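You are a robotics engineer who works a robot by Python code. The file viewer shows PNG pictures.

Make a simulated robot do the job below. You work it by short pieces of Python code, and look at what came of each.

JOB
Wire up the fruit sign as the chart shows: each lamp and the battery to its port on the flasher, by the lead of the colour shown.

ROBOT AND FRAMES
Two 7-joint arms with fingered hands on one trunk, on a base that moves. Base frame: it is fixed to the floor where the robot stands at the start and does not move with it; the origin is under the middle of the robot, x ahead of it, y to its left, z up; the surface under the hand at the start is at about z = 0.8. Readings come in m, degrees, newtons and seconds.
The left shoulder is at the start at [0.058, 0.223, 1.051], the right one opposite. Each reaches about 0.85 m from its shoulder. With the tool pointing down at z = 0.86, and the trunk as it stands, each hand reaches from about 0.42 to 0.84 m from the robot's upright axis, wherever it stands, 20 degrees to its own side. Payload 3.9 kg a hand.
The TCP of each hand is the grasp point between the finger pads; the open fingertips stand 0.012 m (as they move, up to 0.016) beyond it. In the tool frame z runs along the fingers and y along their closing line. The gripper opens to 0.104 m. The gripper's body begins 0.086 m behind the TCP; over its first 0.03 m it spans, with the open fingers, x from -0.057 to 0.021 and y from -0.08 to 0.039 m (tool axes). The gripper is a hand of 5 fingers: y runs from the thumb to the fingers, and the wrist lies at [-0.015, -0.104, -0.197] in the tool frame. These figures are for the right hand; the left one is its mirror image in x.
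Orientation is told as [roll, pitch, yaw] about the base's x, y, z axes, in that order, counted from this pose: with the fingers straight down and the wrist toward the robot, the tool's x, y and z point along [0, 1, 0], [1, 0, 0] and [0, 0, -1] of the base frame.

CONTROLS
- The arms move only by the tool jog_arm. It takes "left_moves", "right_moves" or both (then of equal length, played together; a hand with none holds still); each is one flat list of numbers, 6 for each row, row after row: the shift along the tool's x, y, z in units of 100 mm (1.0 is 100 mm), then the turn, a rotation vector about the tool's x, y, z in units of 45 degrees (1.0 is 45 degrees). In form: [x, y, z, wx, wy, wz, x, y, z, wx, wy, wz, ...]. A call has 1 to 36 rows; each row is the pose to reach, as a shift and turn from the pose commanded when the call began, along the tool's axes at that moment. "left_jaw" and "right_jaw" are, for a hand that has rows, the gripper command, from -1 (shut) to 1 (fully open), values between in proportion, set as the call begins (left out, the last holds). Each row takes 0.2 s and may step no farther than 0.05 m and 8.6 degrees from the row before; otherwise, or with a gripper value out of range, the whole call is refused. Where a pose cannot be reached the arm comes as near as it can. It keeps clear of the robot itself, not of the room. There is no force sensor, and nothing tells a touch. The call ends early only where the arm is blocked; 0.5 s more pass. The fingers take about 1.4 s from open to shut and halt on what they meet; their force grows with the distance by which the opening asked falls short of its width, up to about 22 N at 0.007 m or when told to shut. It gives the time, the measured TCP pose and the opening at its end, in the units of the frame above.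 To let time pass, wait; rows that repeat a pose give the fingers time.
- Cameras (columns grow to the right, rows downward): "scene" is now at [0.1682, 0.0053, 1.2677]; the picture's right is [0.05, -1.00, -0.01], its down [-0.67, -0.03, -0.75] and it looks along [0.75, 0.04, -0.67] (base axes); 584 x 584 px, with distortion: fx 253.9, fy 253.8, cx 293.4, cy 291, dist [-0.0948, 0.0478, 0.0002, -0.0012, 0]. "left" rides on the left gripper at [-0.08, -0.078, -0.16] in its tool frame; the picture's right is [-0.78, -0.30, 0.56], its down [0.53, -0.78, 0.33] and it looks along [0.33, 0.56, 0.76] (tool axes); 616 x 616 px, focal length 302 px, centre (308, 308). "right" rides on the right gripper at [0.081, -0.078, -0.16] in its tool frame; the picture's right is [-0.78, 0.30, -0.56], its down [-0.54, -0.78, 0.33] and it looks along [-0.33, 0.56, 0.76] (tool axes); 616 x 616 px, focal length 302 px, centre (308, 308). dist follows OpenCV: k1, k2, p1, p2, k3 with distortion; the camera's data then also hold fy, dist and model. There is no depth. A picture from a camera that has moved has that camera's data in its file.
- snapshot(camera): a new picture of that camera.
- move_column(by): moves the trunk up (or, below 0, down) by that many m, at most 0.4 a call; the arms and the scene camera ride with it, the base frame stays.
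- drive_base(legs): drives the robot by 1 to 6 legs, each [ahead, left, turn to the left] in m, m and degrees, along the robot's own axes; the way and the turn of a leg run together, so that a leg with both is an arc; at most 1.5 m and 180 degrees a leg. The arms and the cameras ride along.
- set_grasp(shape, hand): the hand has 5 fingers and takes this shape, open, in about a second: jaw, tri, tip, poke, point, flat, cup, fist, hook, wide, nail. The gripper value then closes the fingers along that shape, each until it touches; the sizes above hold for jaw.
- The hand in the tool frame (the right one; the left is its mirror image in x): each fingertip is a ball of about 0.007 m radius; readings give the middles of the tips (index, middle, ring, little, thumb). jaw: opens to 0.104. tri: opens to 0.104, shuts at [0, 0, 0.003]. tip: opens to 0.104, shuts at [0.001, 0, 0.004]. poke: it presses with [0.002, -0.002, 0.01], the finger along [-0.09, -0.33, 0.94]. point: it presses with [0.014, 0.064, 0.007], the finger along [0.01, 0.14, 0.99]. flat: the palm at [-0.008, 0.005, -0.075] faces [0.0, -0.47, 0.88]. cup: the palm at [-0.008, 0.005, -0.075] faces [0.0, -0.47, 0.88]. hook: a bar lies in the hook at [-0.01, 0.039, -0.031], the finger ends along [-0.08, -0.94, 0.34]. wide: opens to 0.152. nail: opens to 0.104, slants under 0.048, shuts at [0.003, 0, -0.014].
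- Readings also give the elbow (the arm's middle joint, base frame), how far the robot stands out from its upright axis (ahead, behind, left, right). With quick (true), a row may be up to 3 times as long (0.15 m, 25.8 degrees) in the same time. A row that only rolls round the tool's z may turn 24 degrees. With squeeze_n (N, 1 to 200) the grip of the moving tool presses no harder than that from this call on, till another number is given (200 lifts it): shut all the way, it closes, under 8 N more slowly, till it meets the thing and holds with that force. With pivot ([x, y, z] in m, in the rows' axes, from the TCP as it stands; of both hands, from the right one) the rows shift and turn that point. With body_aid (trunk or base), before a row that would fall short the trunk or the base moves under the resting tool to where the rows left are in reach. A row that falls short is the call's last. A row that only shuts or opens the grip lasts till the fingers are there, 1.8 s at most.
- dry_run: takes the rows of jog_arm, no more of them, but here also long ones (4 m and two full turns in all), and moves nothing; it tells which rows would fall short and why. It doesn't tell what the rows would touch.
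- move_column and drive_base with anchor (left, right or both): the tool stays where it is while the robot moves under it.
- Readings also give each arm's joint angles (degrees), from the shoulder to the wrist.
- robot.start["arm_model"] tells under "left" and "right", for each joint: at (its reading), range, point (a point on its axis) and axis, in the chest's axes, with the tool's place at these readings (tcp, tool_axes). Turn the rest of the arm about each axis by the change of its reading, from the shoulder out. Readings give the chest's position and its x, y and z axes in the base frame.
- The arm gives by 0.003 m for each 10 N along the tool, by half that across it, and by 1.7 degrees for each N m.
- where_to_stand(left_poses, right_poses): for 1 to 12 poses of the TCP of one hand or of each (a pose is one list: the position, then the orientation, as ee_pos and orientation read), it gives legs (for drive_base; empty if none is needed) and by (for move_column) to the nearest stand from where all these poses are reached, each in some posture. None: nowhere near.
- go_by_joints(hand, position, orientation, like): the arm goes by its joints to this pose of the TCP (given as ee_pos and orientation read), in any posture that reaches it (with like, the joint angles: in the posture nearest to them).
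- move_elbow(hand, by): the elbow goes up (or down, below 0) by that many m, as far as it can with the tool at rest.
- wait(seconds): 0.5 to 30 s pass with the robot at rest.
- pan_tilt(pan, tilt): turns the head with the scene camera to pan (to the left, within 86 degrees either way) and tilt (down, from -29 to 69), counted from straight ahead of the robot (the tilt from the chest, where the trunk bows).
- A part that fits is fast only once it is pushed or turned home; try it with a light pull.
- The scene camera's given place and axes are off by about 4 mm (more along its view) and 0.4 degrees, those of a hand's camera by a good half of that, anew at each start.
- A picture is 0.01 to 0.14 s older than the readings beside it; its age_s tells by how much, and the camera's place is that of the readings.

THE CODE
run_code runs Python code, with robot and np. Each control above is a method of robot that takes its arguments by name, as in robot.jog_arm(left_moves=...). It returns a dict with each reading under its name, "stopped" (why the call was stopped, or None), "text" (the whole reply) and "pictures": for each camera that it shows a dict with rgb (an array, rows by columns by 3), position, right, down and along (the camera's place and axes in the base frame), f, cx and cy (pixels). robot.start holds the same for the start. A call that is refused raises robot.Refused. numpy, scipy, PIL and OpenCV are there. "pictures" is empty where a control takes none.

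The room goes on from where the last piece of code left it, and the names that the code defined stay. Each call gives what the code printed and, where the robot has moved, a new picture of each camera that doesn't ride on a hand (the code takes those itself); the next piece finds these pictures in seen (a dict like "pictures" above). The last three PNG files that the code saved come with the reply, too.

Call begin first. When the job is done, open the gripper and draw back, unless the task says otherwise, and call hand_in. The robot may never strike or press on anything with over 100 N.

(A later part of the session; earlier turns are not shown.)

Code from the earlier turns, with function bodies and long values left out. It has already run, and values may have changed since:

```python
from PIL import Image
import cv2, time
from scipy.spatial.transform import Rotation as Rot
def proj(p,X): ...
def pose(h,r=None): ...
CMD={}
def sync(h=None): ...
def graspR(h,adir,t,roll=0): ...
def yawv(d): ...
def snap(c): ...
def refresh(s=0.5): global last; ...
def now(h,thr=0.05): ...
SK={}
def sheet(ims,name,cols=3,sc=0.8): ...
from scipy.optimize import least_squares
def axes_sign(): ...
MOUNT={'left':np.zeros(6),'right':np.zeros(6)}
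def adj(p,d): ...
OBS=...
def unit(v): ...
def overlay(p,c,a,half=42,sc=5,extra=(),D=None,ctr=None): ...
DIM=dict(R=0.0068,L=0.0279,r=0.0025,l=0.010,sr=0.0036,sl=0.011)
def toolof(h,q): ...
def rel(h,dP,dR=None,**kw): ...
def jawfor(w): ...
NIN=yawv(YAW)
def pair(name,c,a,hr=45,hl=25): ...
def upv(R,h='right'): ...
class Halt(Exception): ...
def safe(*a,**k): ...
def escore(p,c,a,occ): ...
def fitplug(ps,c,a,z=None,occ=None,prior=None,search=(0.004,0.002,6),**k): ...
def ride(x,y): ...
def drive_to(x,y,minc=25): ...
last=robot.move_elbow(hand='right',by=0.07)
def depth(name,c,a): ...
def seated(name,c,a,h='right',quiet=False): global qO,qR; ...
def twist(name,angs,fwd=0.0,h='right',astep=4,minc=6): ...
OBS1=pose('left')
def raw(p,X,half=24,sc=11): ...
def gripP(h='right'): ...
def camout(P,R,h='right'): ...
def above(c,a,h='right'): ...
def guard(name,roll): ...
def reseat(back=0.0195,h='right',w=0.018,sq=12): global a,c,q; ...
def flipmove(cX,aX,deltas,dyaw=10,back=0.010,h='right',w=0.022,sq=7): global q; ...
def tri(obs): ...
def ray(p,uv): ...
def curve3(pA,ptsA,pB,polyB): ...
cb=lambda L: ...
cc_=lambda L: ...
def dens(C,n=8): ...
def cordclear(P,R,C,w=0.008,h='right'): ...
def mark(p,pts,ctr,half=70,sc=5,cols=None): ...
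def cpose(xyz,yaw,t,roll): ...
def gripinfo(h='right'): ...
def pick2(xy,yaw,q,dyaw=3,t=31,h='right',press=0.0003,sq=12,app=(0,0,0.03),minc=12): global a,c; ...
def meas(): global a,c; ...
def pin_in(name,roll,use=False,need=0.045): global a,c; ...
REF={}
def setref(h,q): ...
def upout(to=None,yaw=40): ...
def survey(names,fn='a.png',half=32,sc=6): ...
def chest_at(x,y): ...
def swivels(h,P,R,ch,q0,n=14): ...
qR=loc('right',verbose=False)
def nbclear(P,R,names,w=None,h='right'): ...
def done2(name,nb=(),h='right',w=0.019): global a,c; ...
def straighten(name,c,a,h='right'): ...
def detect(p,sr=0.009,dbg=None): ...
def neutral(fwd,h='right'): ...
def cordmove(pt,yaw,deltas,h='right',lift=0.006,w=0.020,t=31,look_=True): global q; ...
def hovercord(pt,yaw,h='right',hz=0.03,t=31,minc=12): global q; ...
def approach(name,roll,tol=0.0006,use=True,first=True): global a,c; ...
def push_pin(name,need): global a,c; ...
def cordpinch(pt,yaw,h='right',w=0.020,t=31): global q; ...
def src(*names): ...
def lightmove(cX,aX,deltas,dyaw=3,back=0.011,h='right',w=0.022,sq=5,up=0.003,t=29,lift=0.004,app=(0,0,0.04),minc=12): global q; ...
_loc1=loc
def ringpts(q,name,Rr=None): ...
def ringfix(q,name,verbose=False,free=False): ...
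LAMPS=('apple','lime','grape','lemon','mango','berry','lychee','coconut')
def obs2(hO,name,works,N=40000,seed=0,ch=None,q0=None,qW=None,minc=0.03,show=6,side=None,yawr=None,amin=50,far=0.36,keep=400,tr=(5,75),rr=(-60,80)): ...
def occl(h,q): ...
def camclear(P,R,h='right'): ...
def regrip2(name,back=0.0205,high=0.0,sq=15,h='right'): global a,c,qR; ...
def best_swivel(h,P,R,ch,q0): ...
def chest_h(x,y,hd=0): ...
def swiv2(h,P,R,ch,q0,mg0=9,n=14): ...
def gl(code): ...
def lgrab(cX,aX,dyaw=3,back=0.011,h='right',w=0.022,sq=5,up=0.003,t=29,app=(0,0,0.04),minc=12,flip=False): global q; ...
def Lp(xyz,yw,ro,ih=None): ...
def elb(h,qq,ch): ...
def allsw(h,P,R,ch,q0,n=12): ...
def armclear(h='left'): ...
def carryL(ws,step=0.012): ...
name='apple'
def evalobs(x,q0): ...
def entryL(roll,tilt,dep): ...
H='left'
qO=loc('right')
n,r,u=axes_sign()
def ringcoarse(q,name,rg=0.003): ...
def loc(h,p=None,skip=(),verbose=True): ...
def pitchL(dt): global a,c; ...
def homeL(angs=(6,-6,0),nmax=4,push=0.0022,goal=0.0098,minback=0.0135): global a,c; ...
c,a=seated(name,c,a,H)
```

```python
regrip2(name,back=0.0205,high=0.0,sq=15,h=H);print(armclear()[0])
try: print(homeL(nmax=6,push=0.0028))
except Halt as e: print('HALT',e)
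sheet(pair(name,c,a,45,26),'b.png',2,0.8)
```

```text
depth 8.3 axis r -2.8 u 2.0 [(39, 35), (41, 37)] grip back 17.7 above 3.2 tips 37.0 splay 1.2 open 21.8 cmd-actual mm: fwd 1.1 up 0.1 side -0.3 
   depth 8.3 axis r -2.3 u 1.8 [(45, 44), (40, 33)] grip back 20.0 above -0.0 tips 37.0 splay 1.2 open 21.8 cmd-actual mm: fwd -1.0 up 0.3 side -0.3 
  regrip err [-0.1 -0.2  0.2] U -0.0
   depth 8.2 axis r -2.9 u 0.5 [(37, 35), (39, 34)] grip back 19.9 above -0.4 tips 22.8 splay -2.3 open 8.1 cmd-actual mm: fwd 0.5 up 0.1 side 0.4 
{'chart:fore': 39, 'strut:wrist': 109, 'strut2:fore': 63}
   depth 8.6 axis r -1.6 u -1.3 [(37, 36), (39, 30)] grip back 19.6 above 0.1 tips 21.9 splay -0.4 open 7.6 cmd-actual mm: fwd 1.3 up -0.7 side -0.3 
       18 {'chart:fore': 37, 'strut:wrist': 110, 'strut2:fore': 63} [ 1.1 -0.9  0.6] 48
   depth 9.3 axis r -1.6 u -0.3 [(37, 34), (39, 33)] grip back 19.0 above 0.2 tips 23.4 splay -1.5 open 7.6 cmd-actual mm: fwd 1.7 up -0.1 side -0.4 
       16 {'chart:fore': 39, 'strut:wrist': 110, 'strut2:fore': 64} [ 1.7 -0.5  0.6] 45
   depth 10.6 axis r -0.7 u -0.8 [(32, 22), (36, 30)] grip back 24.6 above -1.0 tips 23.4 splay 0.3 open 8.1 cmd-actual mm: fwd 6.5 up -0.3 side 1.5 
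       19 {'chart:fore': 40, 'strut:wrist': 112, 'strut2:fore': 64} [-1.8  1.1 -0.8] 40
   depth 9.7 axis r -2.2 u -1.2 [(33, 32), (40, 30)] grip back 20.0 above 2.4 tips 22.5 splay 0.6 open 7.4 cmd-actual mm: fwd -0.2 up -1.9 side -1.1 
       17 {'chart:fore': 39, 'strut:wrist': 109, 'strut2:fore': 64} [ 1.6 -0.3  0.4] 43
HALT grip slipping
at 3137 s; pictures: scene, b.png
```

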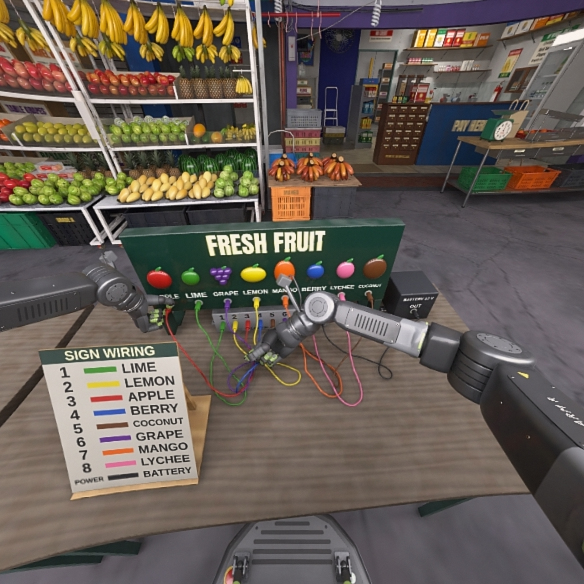

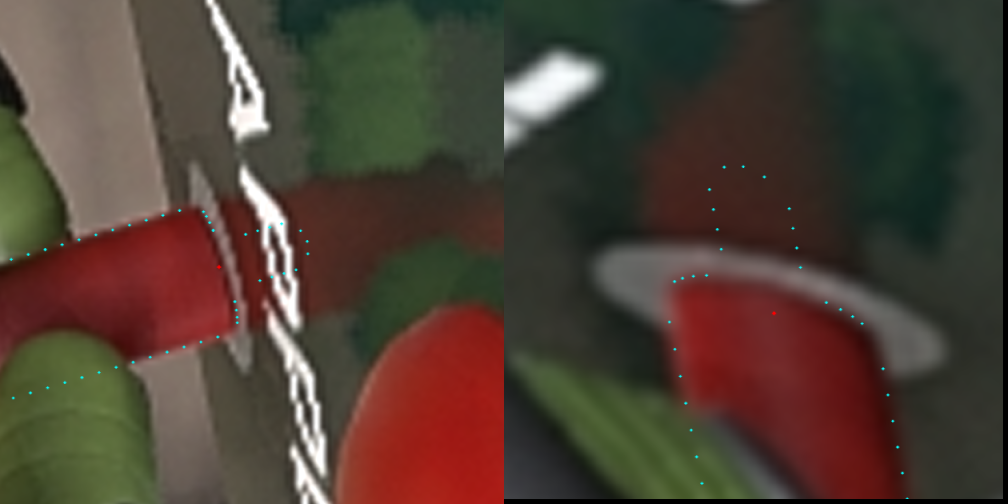

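```python
PRE={'left':np.array([0.0016,-0.0004,0.0005])}
def loc(h,p=None,skip=(),verbose=True):
    q=_loc1(h,p,skip,verbose)
    if h!='scene' and skip and skip[0] in LAMPS:
        try:
            if h in PRE: q=dict(q);q['position']=q['position']+PRE[h]
            q1=ringcoarse(q,skip[0],0.0018 if h in PRE else 0.003)
            if q1['rs']>8:
                q2=ringfix(q1,skip[0]);q1=q2 if np.linalg.norm(q2['position']-q1['position'])<0.0007 else q1
                q1['fix']=np.round((q1['position']-q['position'])*1e3,1);q=q1
        except Exception as e: print('ringfix',e)
    return q
c,a=seated(name,c,a,H)
try: print(homeL(nmax=3,push=0.0028))
except Halt as e: print('HALT',e)
sheet(pair(name,c,a,45,26),'b.png',2,0.8)
```

```text
depth 9.7 axis r -2.0 u -1.1 [(34, 32), (40, 29)] grip back 19.9 above 2.6 tips 22.5 splay 0.6 open 7.4 cmd-actual mm: fwd 0.5 up -2.0 side -1.0 
   depth 10.0 axis r -0.4 u -0.5 [(36, 33), (39, 30)] grip back 19.3 above 0.5 tips 21.8 splay 0.0 open 7.6 cmd-actual mm: fwd 1.6 up -0.2 side 0.5 
       16 {'chart:fore': 39, 'strut:wrist': 111, 'strut2:fore': 64} [-0.3  0.2 -0.1] 44
   depth 10.0 axis r -0.1 u 0.1 [(36, 34), (39, 30)] grip back 19.2 above 0.7 tips 22.2 splay -1.5 open 7.5 cmd-actual mm: fwd 2.3 up -1.2 side 0.5 
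       15 {'chart:fore': 40, 'strut:wrist': 112, 'strut2:fore': 64} [-1.2 -0.8  0.1] 45
True
at 3142 s; pictures: scene, b.png
```

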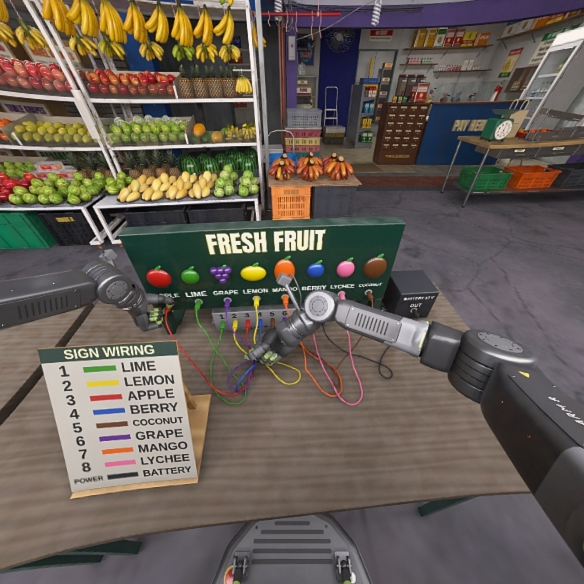

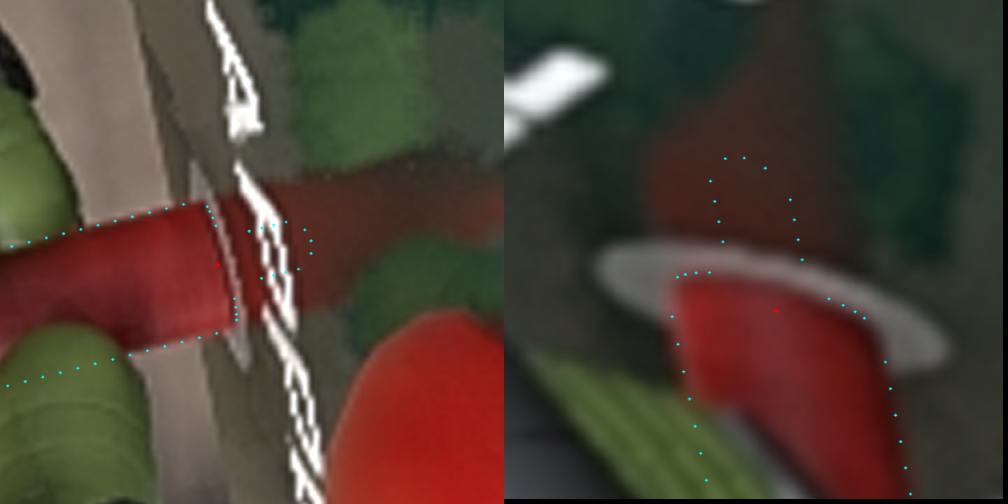

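```python
try: done2(name,('lime',),h=H)
except Halt as e: print('HALT',e)
print(armclear())
```

```text
way out 0 20
   depth 10.0 axis r -0.5 u 0.4 [(41, 41), (50, 44)] grip back 35.5 above 22.2 tips 36.1 splay -0.9 open 20.6 cmd-actual mm: fwd 0.5 up -0.6 side -0.6 
({'chart:fore': 44, 'strut:wrist': 118, 'strut2:wrist': 68}, 'elbow', [0.3804, 0.649, 1.2333], [101.1, 60.6, -118.6, 90.0, 85.1, -48.5, 152.3])
at 3147 s; pictures: scene, a.png
```

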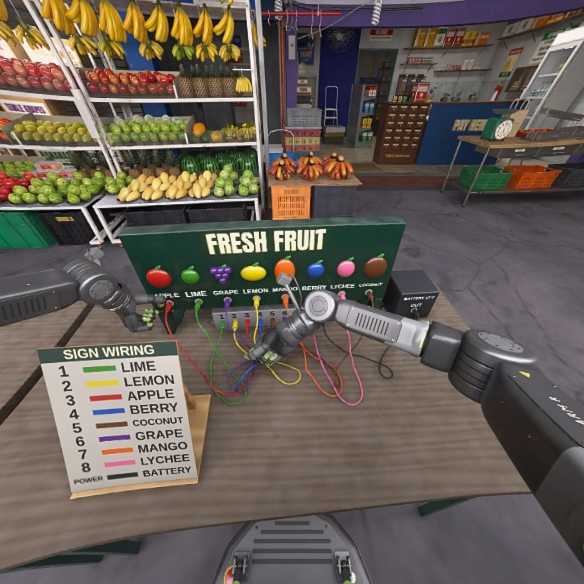

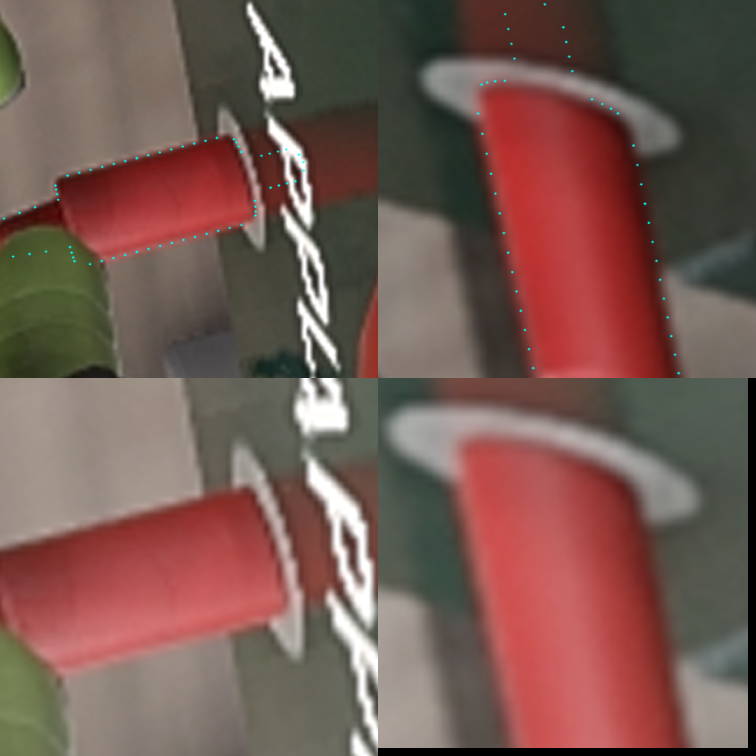

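```python
P,R=CMD[H]
safe(H,[(P-n*0.01+u*0.03,R),Lp((0.745,0.42,1.02),2,-30)],fresh=False,step=0.012,minc=8,jaw=jawfor(0.028));print(armclear())
safe('right',[(pose('right')[0]+[0.0,-0.06,0.02],graspR('right',yawv(85),60,45))],step=0.015,minc=25);refresh(.5)
REF.clear();PRE.clear()
survey(['apple','lime','grape','lemon','p1','p2','p3','p4'],half=28,sc=6)
sheet([qR['rgb'],qO['rgb']],'b.png',2,1.1)
```

```text
clearance {'sign:tip': 32, 'lamps:tip': 20, 'in_apple:itip': 18}
left at [0.7274 0.415  1.0098] err mm [-1.8  0.3 -0. ] deg 0.1 open 0.0274 q [109.5, 52.1, -117.0, 107.0, 69.0, -71.1, 170.5]
({'chart:palm2': 63, 'strut:palm2': 72, 'strut2:palm': 113}, 'elbow', [0.4106, 0.6155, 1.2778], [109.5, 52.1, -117.0, 107.0, 69.0, -71.1, 170.5])
right at [0.6056 0.1985 0.9453] err mm [0.1 1.4 2. ] deg 0.4 open 0.0266 q [70.0, 36.2, -88.4, 105.4, 75.4, -39.2, 113.0]
apple 10.1 r -0.4 u 1.2 0 0
lime 10.0 r -0.7 u -0.1 0 0
grape 9.8 r -0.9 u 0.0 0 0
lemon 9.8 r 0.1 u -0.2 0 0
p1 11.7 r 0.1 u -0.3 0 0
p2 11.3 r -0.0 u 0.3 0 0
p3 11.9 r -0.7 u 0.9 0 0
p4 9.3 r 0.3 u -0.1 0 0
at 3152 s; pictures: scene, a.png, b.png
```

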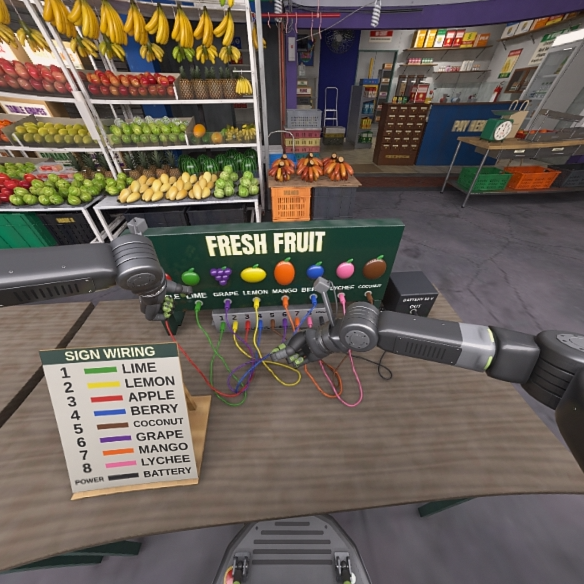

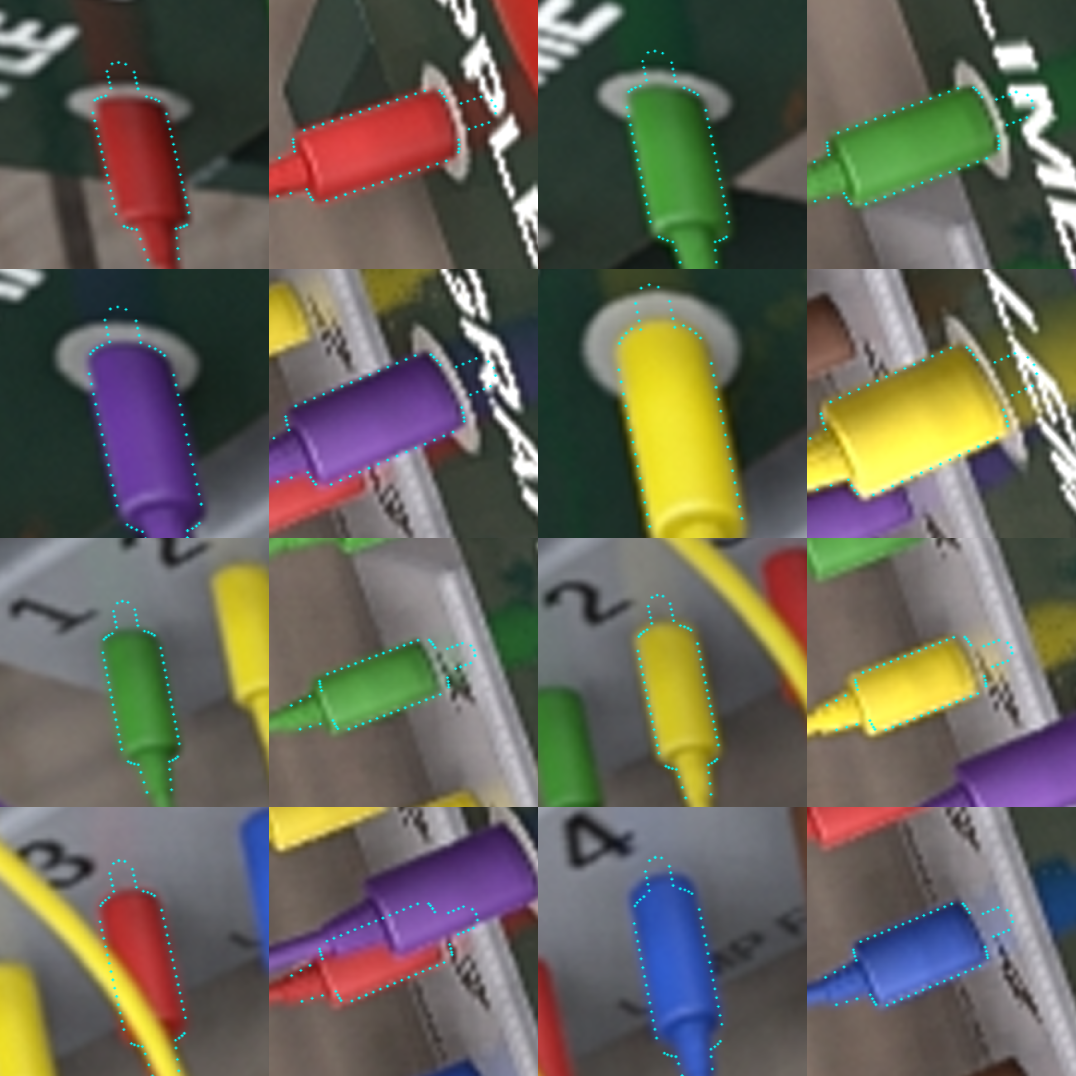

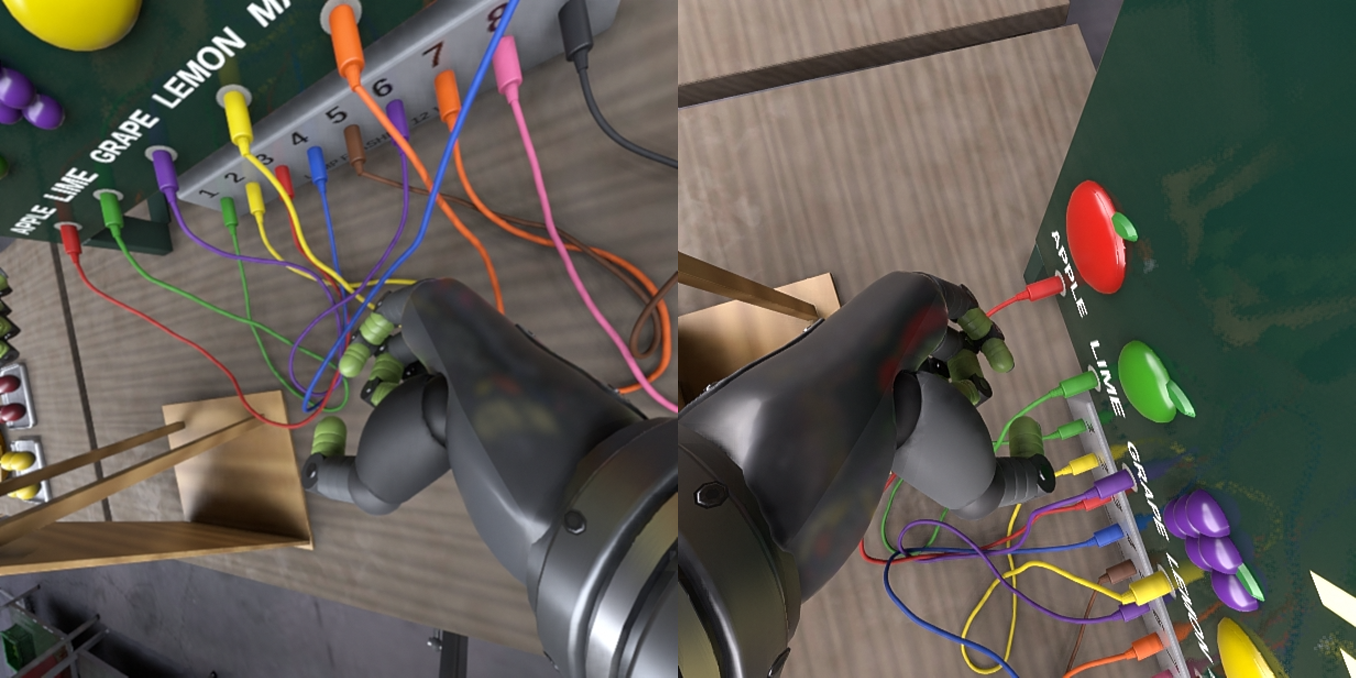

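```python
def locrings(h):
    q0=adj(snap(h),MOUNT[h]);X=[];U=[]
    for nm in LAMPS:
        v=SK[nm]-q0['position']
        if v@q0['along']<0.05: continue
        uv=proj(q0,SK[nm])
        if uv.min()<25 or uv.max()>590: continue
        q1=ringcoarse(q0,nm,0.0036)
        if q1['rs']<30: continue
        q2=ringfix(q1,nm);q1=q2 if np.linalg.norm(q2['position']-q1['position'])<0.0008 else q1
        X.append(SK[nm]);U.append(proj(q1,SK[nm]))
    if not X: q0['n']=0;return q0
    X,U=np.array(X),np.array(U)
    s=least_squares(lambda d:np.r_[((proj(adj(q0,d),X)-U)/0.2).ravel(),d[:3]/0.0015,d[3:]/0.0015],np.zeros(6),loss='soft_l1',x_scale=.001)
    q=adj(q0,s.x);q['n']=len(X);print(' ',h,len(X),'rings',np.round(s.x[:3]*1e3,1),np.round(np.linalg.norm(proj(q,X)-U,axis=1),1));return q
def measure(qs,names,fn='a.png',half=26,sc=6):
    n,r,u=axes_sign();ims=[]
    for nm in names:
        vis=[p for p in qs if (SK[nm]-p['position'])@p['along']>0.05 and 20<proj(p,SK[nm]).min() and proj(p,SK[nm]).max()<596]
        if not vis: print(nm,'not in view');continue
        pr=lambda c,a:[(c+a*((SK[nm]-c)@n/(a@n))-SK[nm])@r/0.0005,(c+a*((SK[nm]-c)@n/(a@n))-SK[nm])@u/0.0003,a@r/0.06,a@u/0.04]
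        _,c_,a_=max(((sum(escore(p,SK[nm]+a2*(dp-DIM['l']),a2,None) for p in vis),SK[nm]+a2*(dp-DIM['l']),a2) for dp in np.arange(0.004,0.0121,0.001) for ar in (-.04,0,.04) for au in (0,.04) for a2 in [unit(n+r*ar+u*au)]),key=lambda x:x[0])
        c_,a_,D,info=fitplug(vis,c_,a_,prior=pr,search=None,srs=(2,1.5,1.5,1.2))
        print(nm,'%.1f r %.1f u %.1f'%(depth(nm,c_,a_)*1e3,np.degrees(a_@r),np.degrees(a_@u)),info);ims+=[overlay(p,c_,a_,half,sc) for p in vis]
    sheet(ims,fn,6,0.7)
qa,qb=locrings('right'),locrings('left')
measure([qa,qb],['p1','p2','p3','p4','p5','p6','p7'])
```

```text
right 4 rings [ 0.2  1.1 -0.1] [0. 0. 0. 0.]
  left 4 rings [ 0.7 -0.  -1.8] [0.  0.  0.1 0.1]
p1 10.2 r -0.1 u -0.1 [(50, 49), (50, 47)]
p2 9.7 r -0.1 u 0.7 [(50, 47), (50, 46)]
p3 9.9 r -0.3 u 0.3 [(42, 32), (43, 35)]
p4 9.9 r -0.0 u 0.3 [(50, 49), (50, 49)]
p5 10.2 r -0.4 u 0.3 [(49, 47), (50, 46)]
p6 10.2 r -0.1 u 0.5 [(39, 31), (37, 26)]
p7 10.3 r 0.7 u 0.1 [(48, 39), (50, 46)]
at 3152 s; pictures: a.png
```

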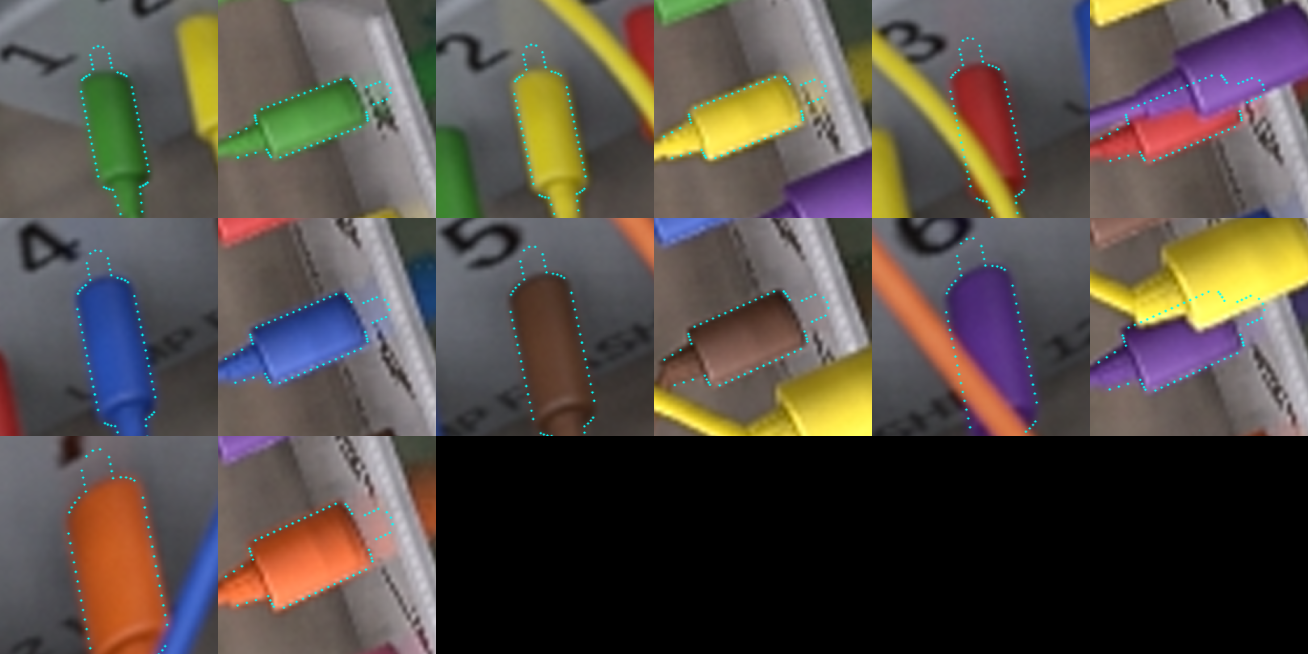

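```python
P,R=pose('left');safe('left',[Lp((0.72,0.43,1.10),-4,-28),(np.array([0.64,0.40,1.24]),OBS1[1])],step=0.02,minc=22);print(armclear())
safe('right',[(np.array([0.63,0.08,1.0]),graspR('right',yawv(55),45,35)),(np.array([0.73,-0.01,1.01]),graspR('right',yawv(8),32,30))],step=0.02,minc=22);refresh(.5);qa=locrings('right')
safe('right',[(np.array([0.745,-0.19,1.0]),graspR('right',yawv(8),32,45))],step=0.02,minc=22);refresh(.5);qb=locrings('right')
measure([qa,qb],['p8','p9','mango','berry','lychee','coconut','batt']);sheet([qa['rgb'],qb['rgb']],'b.png',2,1.0)
```

```text
left at [0.6422 0.4003 1.2405] err mm [2.2 0.3 0.5] deg 0.2 open 0.0274 q [110.2, 59.0, -91.6, 73.0, 140.7, -91.8, 61.6]
({'chart:lit': 166, 'strut:lit': 196, 'strut2:lit': 206}, 'elbow', [0.3818, 0.6411, 1.2763], [110.2, 59.0, -91.6, 73.0, 140.7, -91.8, 61.6])
right at [ 0.7302 -0.0144  1.0086] err mm [ 0.2 -4.4 -1.4] deg 0.2 open 0.0266 q [87.7, 41.3, -87.4, 104.2, 60.8, -85.2, 163.1]
  right 4 rings [ 0.5 -0.1  0.8] [0.  0.  0.  0.1]
right at [ 0.7467 -0.1891  0.9994] err mm [ 1.7  0.9 -0.6] deg 0.2 open 0.0266 q [79.4, 63.3, -79.0, 90.8, 79.7, -65.8, 130.6]
  right 3 rings [ 1.8  0.7 -0.1] [0.1 0.1 0.1]
p8 9.9 r -0.4 u -0.7 [(50, 49), (47, 37)]
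p9 9.6 r 0.7 u 2.1 [(50, 49), (45, 44)]
mango 9.4 r -0.0 u 1.1 [(50, 47)]
berry 9.6 r 1.1 u 0.8 [(50, 43), (50, 48)]
lychee 9.6 r 1.2 u 1.1 [(50, 44), (47, 41)]
coconut 9.6 r 0.0 u 1.1 [(50, 47), (48, 45)]
batt 9.8 r -0.1 u -0.3 [(48, 43), (41, 37)]
at 3163 s; pictures: scene, a.png, b.png
```

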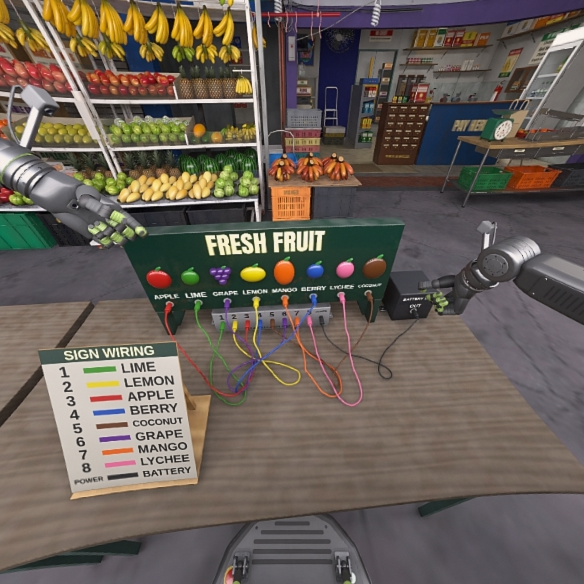

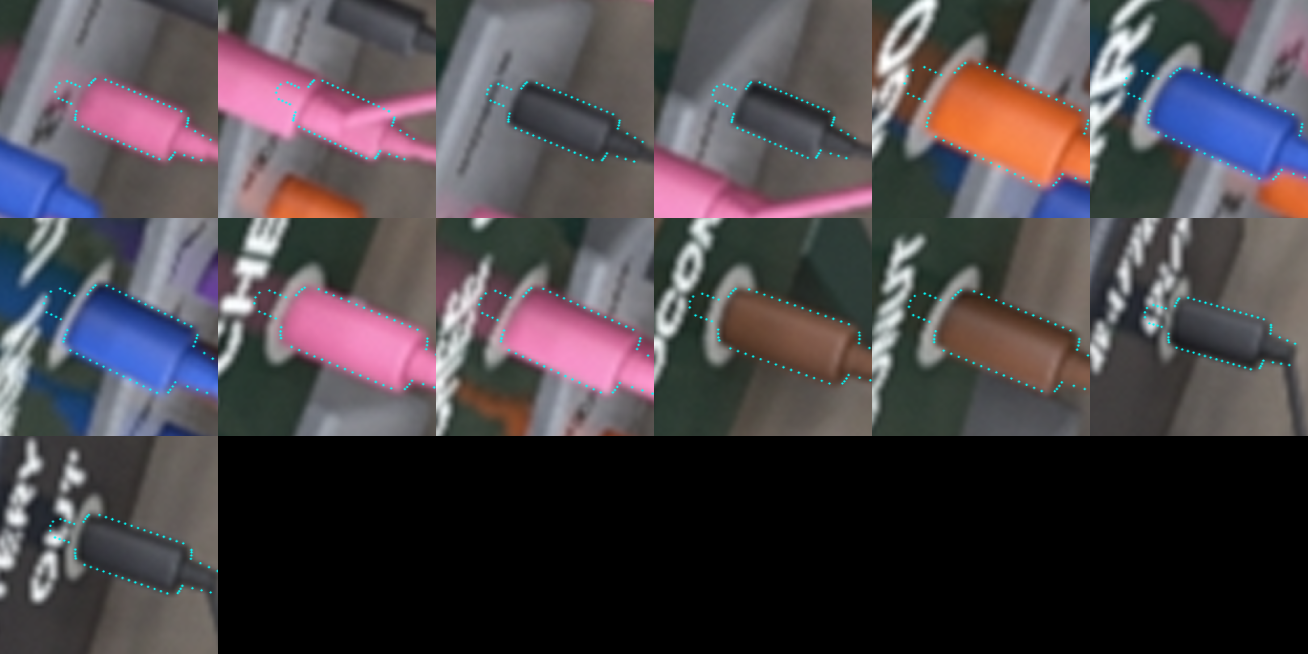

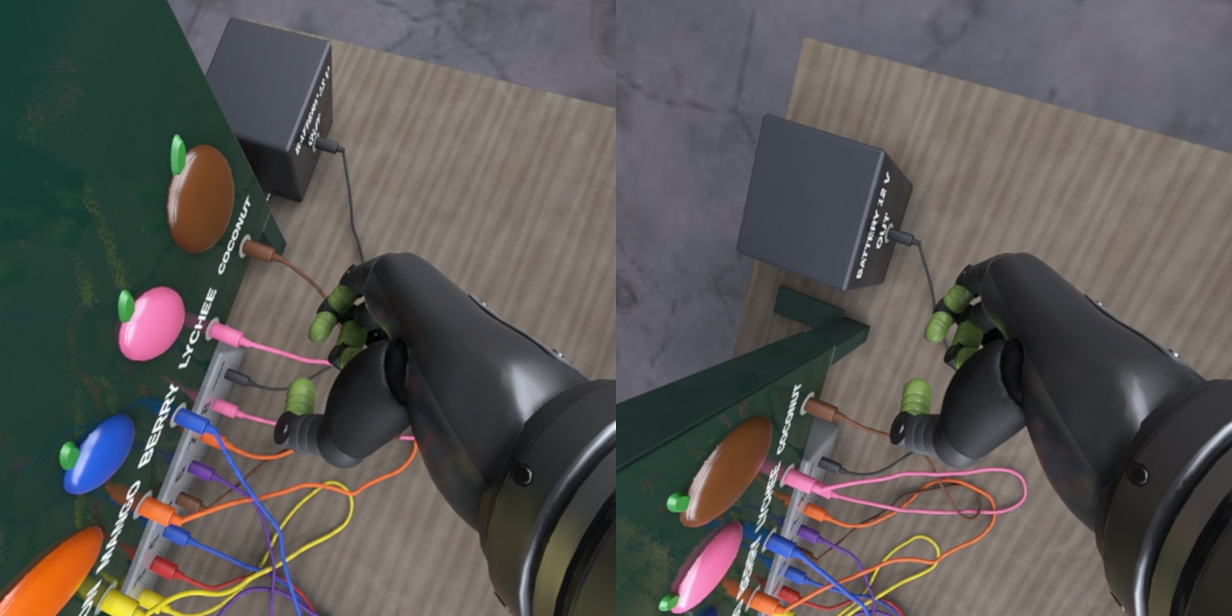

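```python
safe('right',[(np.array([0.72,-0.02,1.01]),graspR('right',yawv(8),32,40)),(np.array([0.755,0.135,1.0]),graspR('right',yawv(6),33,48))],step=0.02,minc=14);refresh(.5);qa=locrings('right')
print(qa['position'],camout(*toolof('right',qa)))
measure([qa],['lemon','mango','berry','lychee','p7','p8','p9'])
sheet([raw(qa,SK[k]-NIN*0.008,24,11) for k in ('lemon','mango','berry','lychee','p8','p9')],'b.png',3,0.8)
```

```text
right at [0.7543 0.1329 0.998 ] err mm [-0.7 -2.1 -2. ] deg 0.2 open 0.0266 q [78.2, 23.8, -77.7, 91.9, 59.2, -79.1, 172.8]
  right 6 rings [ 1.6  0.2 -0.5] [0.1 0.  0.2 0.  0.  0.1]
[0.7419 0.0525 1.1761] 0.07652492112607252
lemon 10.0 r 5.4 u 7.2 [(47, 40)]
mango 9.4 r -0.7 u 0.7 [(50, 48)]
berry 10.1 r 1.1 u 3.9 [(50, 46)]
lychee 9.6 r 1.5 u -1.2 [(50, 43)]
p7 10.0 r 1.2 u 5.6 [(50, 49)]
p8 10.6 r 4.4 u -0.0 [(37, 22)]
p9 9.5 r 0.6 u 0.6 [(50, 49)]
at 3168 s; pictures: scene, a.png, b.png
```

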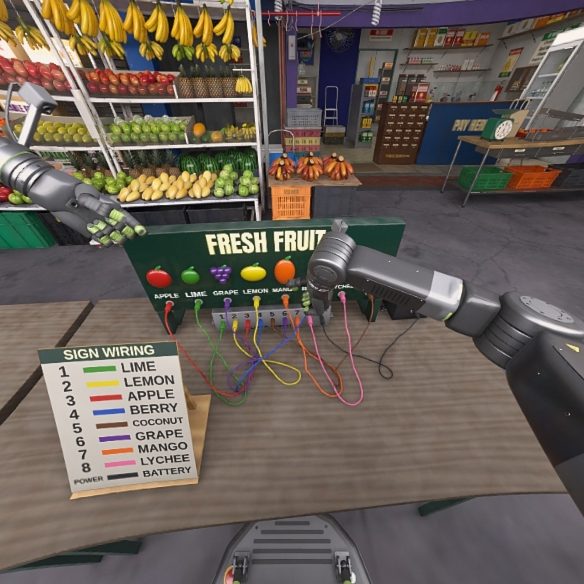

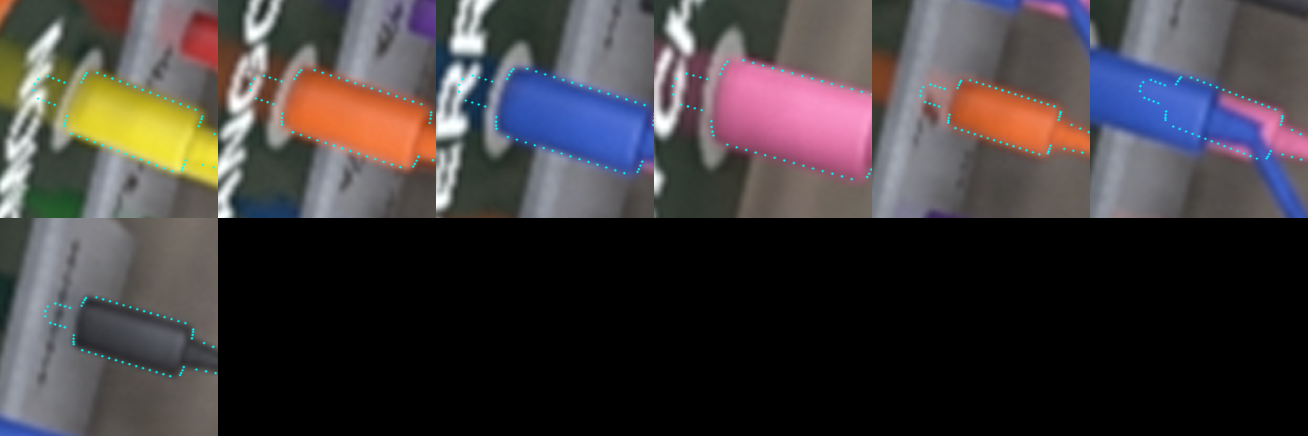

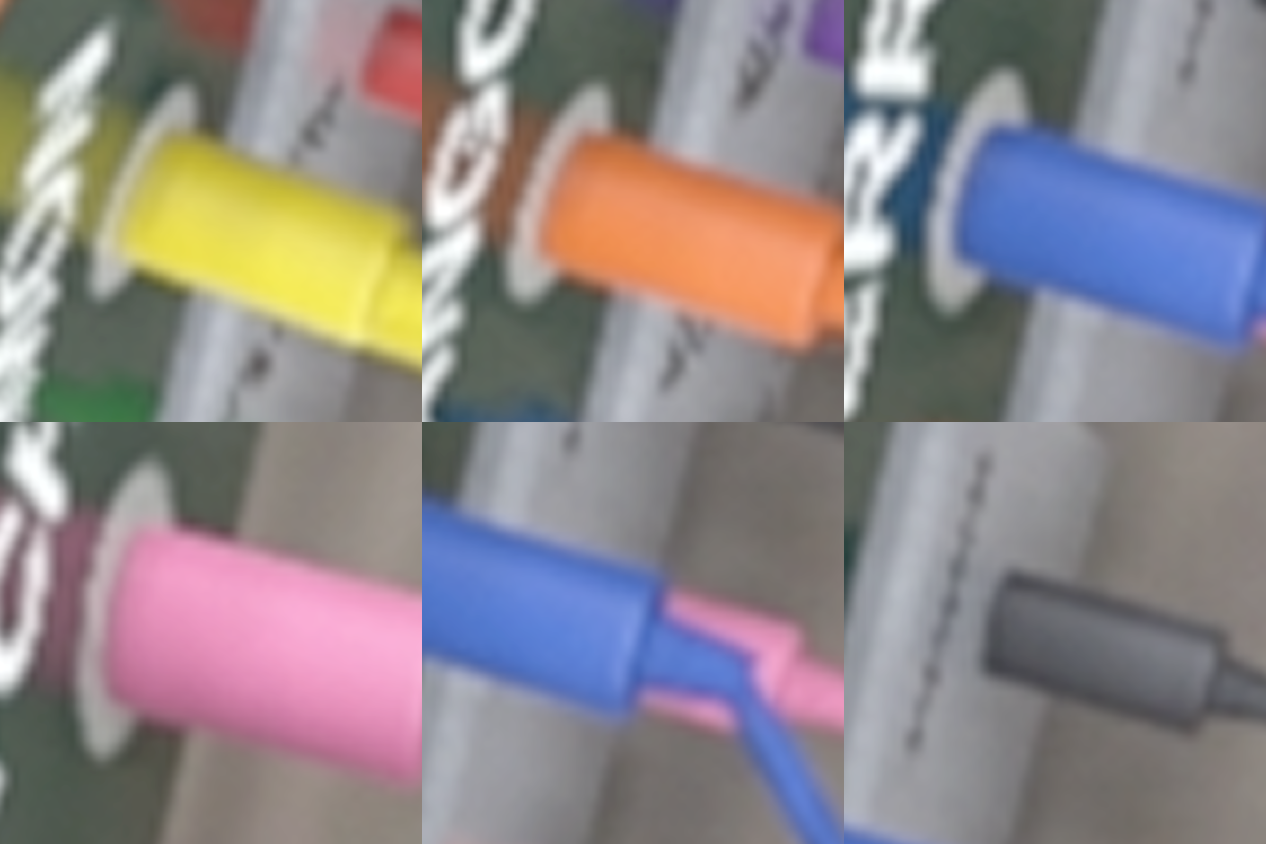

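```python
P,R=pose('right')
safe('right',[(P+[-0.05,-0.06,0.03],R),(np.array([0.60,-0.22,1.08]),graspR('right',yawv(45),40,30))],step=0.02,minc=14)
rel('right',[0,0,0],jaw=1,quiet=True);sync();rel('left',[0,0,0],jaw=1,quiet=True)
print(ride(0.06,0.15));drive_to(0.06,0.15);refresh(10)
print(last['left_opening'],last['right_opening'],now('left'),now('right'))
Sx=loc('scene',verbose=False);im=Sx['rgb'].copy()
b=OBS['chart'];cs=[b[0]+b[2]@(b[1]*v) for v in ([-1,1,1],[-1,-1,1],[-1,-1,-1],[-1,1,-1])]
big=cv2.resize(im,None,fx=3,fy=3,interpolation=cv2.INTER_CUBIC)
for X in cs: cv2.circle(big,tuple(((proj(Sx,X)+.5)*3).astype(int).tolist()),4,(255,0,255),-1)
Image.fromarray(big[560:1450,130:1330]).save('b.png')
```

```text
right at [ 0.5991 -0.2202  1.0837] err mm [-0.9 -0.2  3.7] deg 0.5 open 0.0266 q [64.7, 91.3, -55.2, 114.3, 94.0, -63.8, 90.0]
{}
base [0.058, 0.1511, -0.9] None {} {}
0.096 0.1001 {} {}
at 3193 s; pictures: scene, b.png
```

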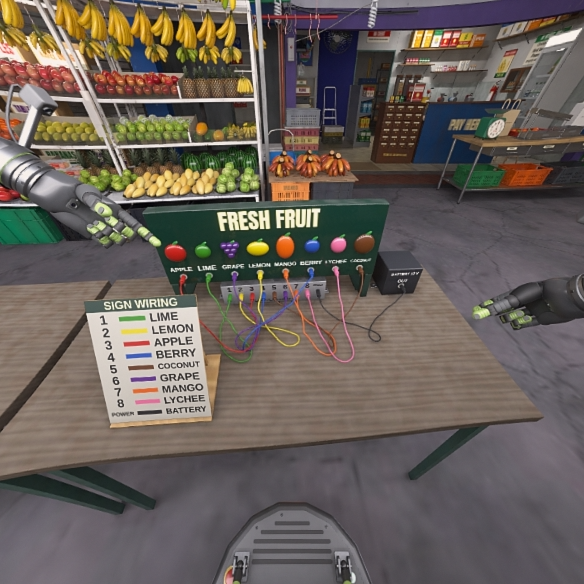

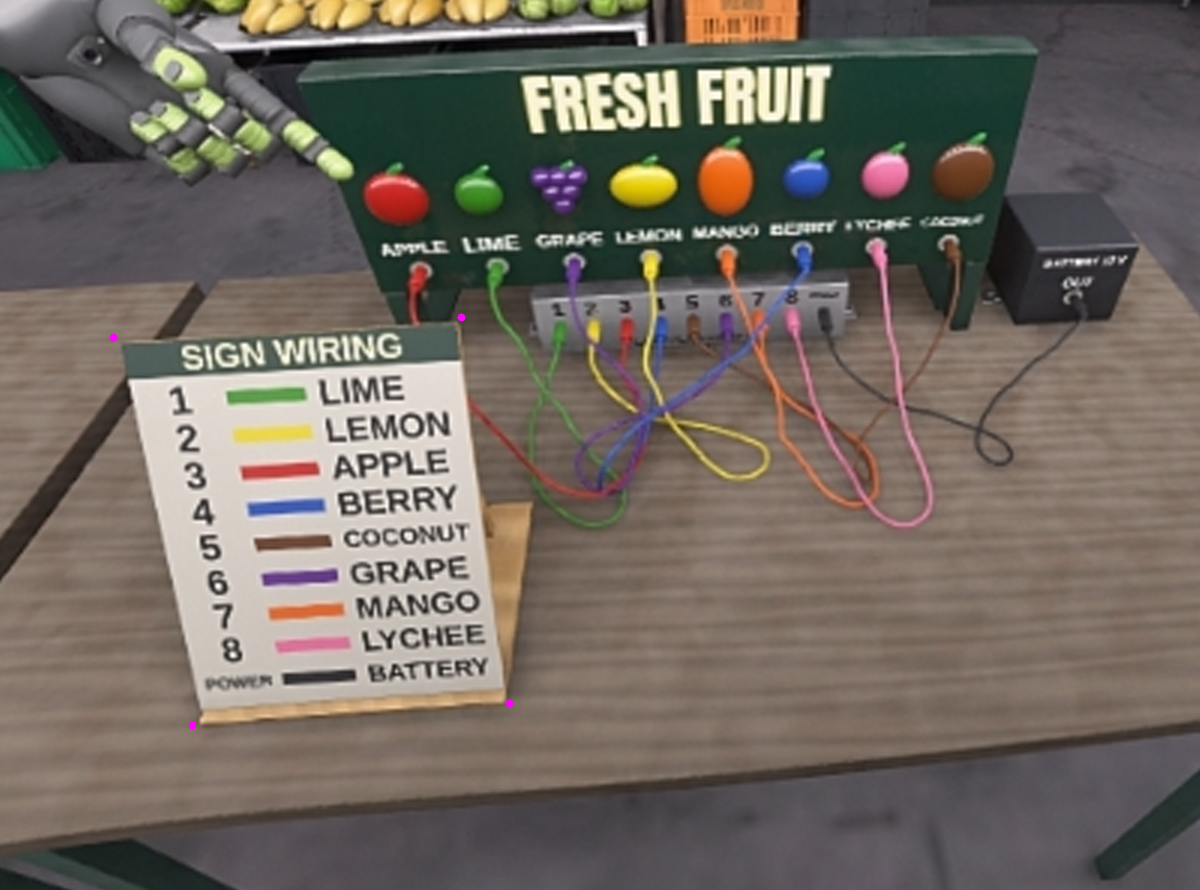

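Request:
hand_in()

```text
Handed in.
```

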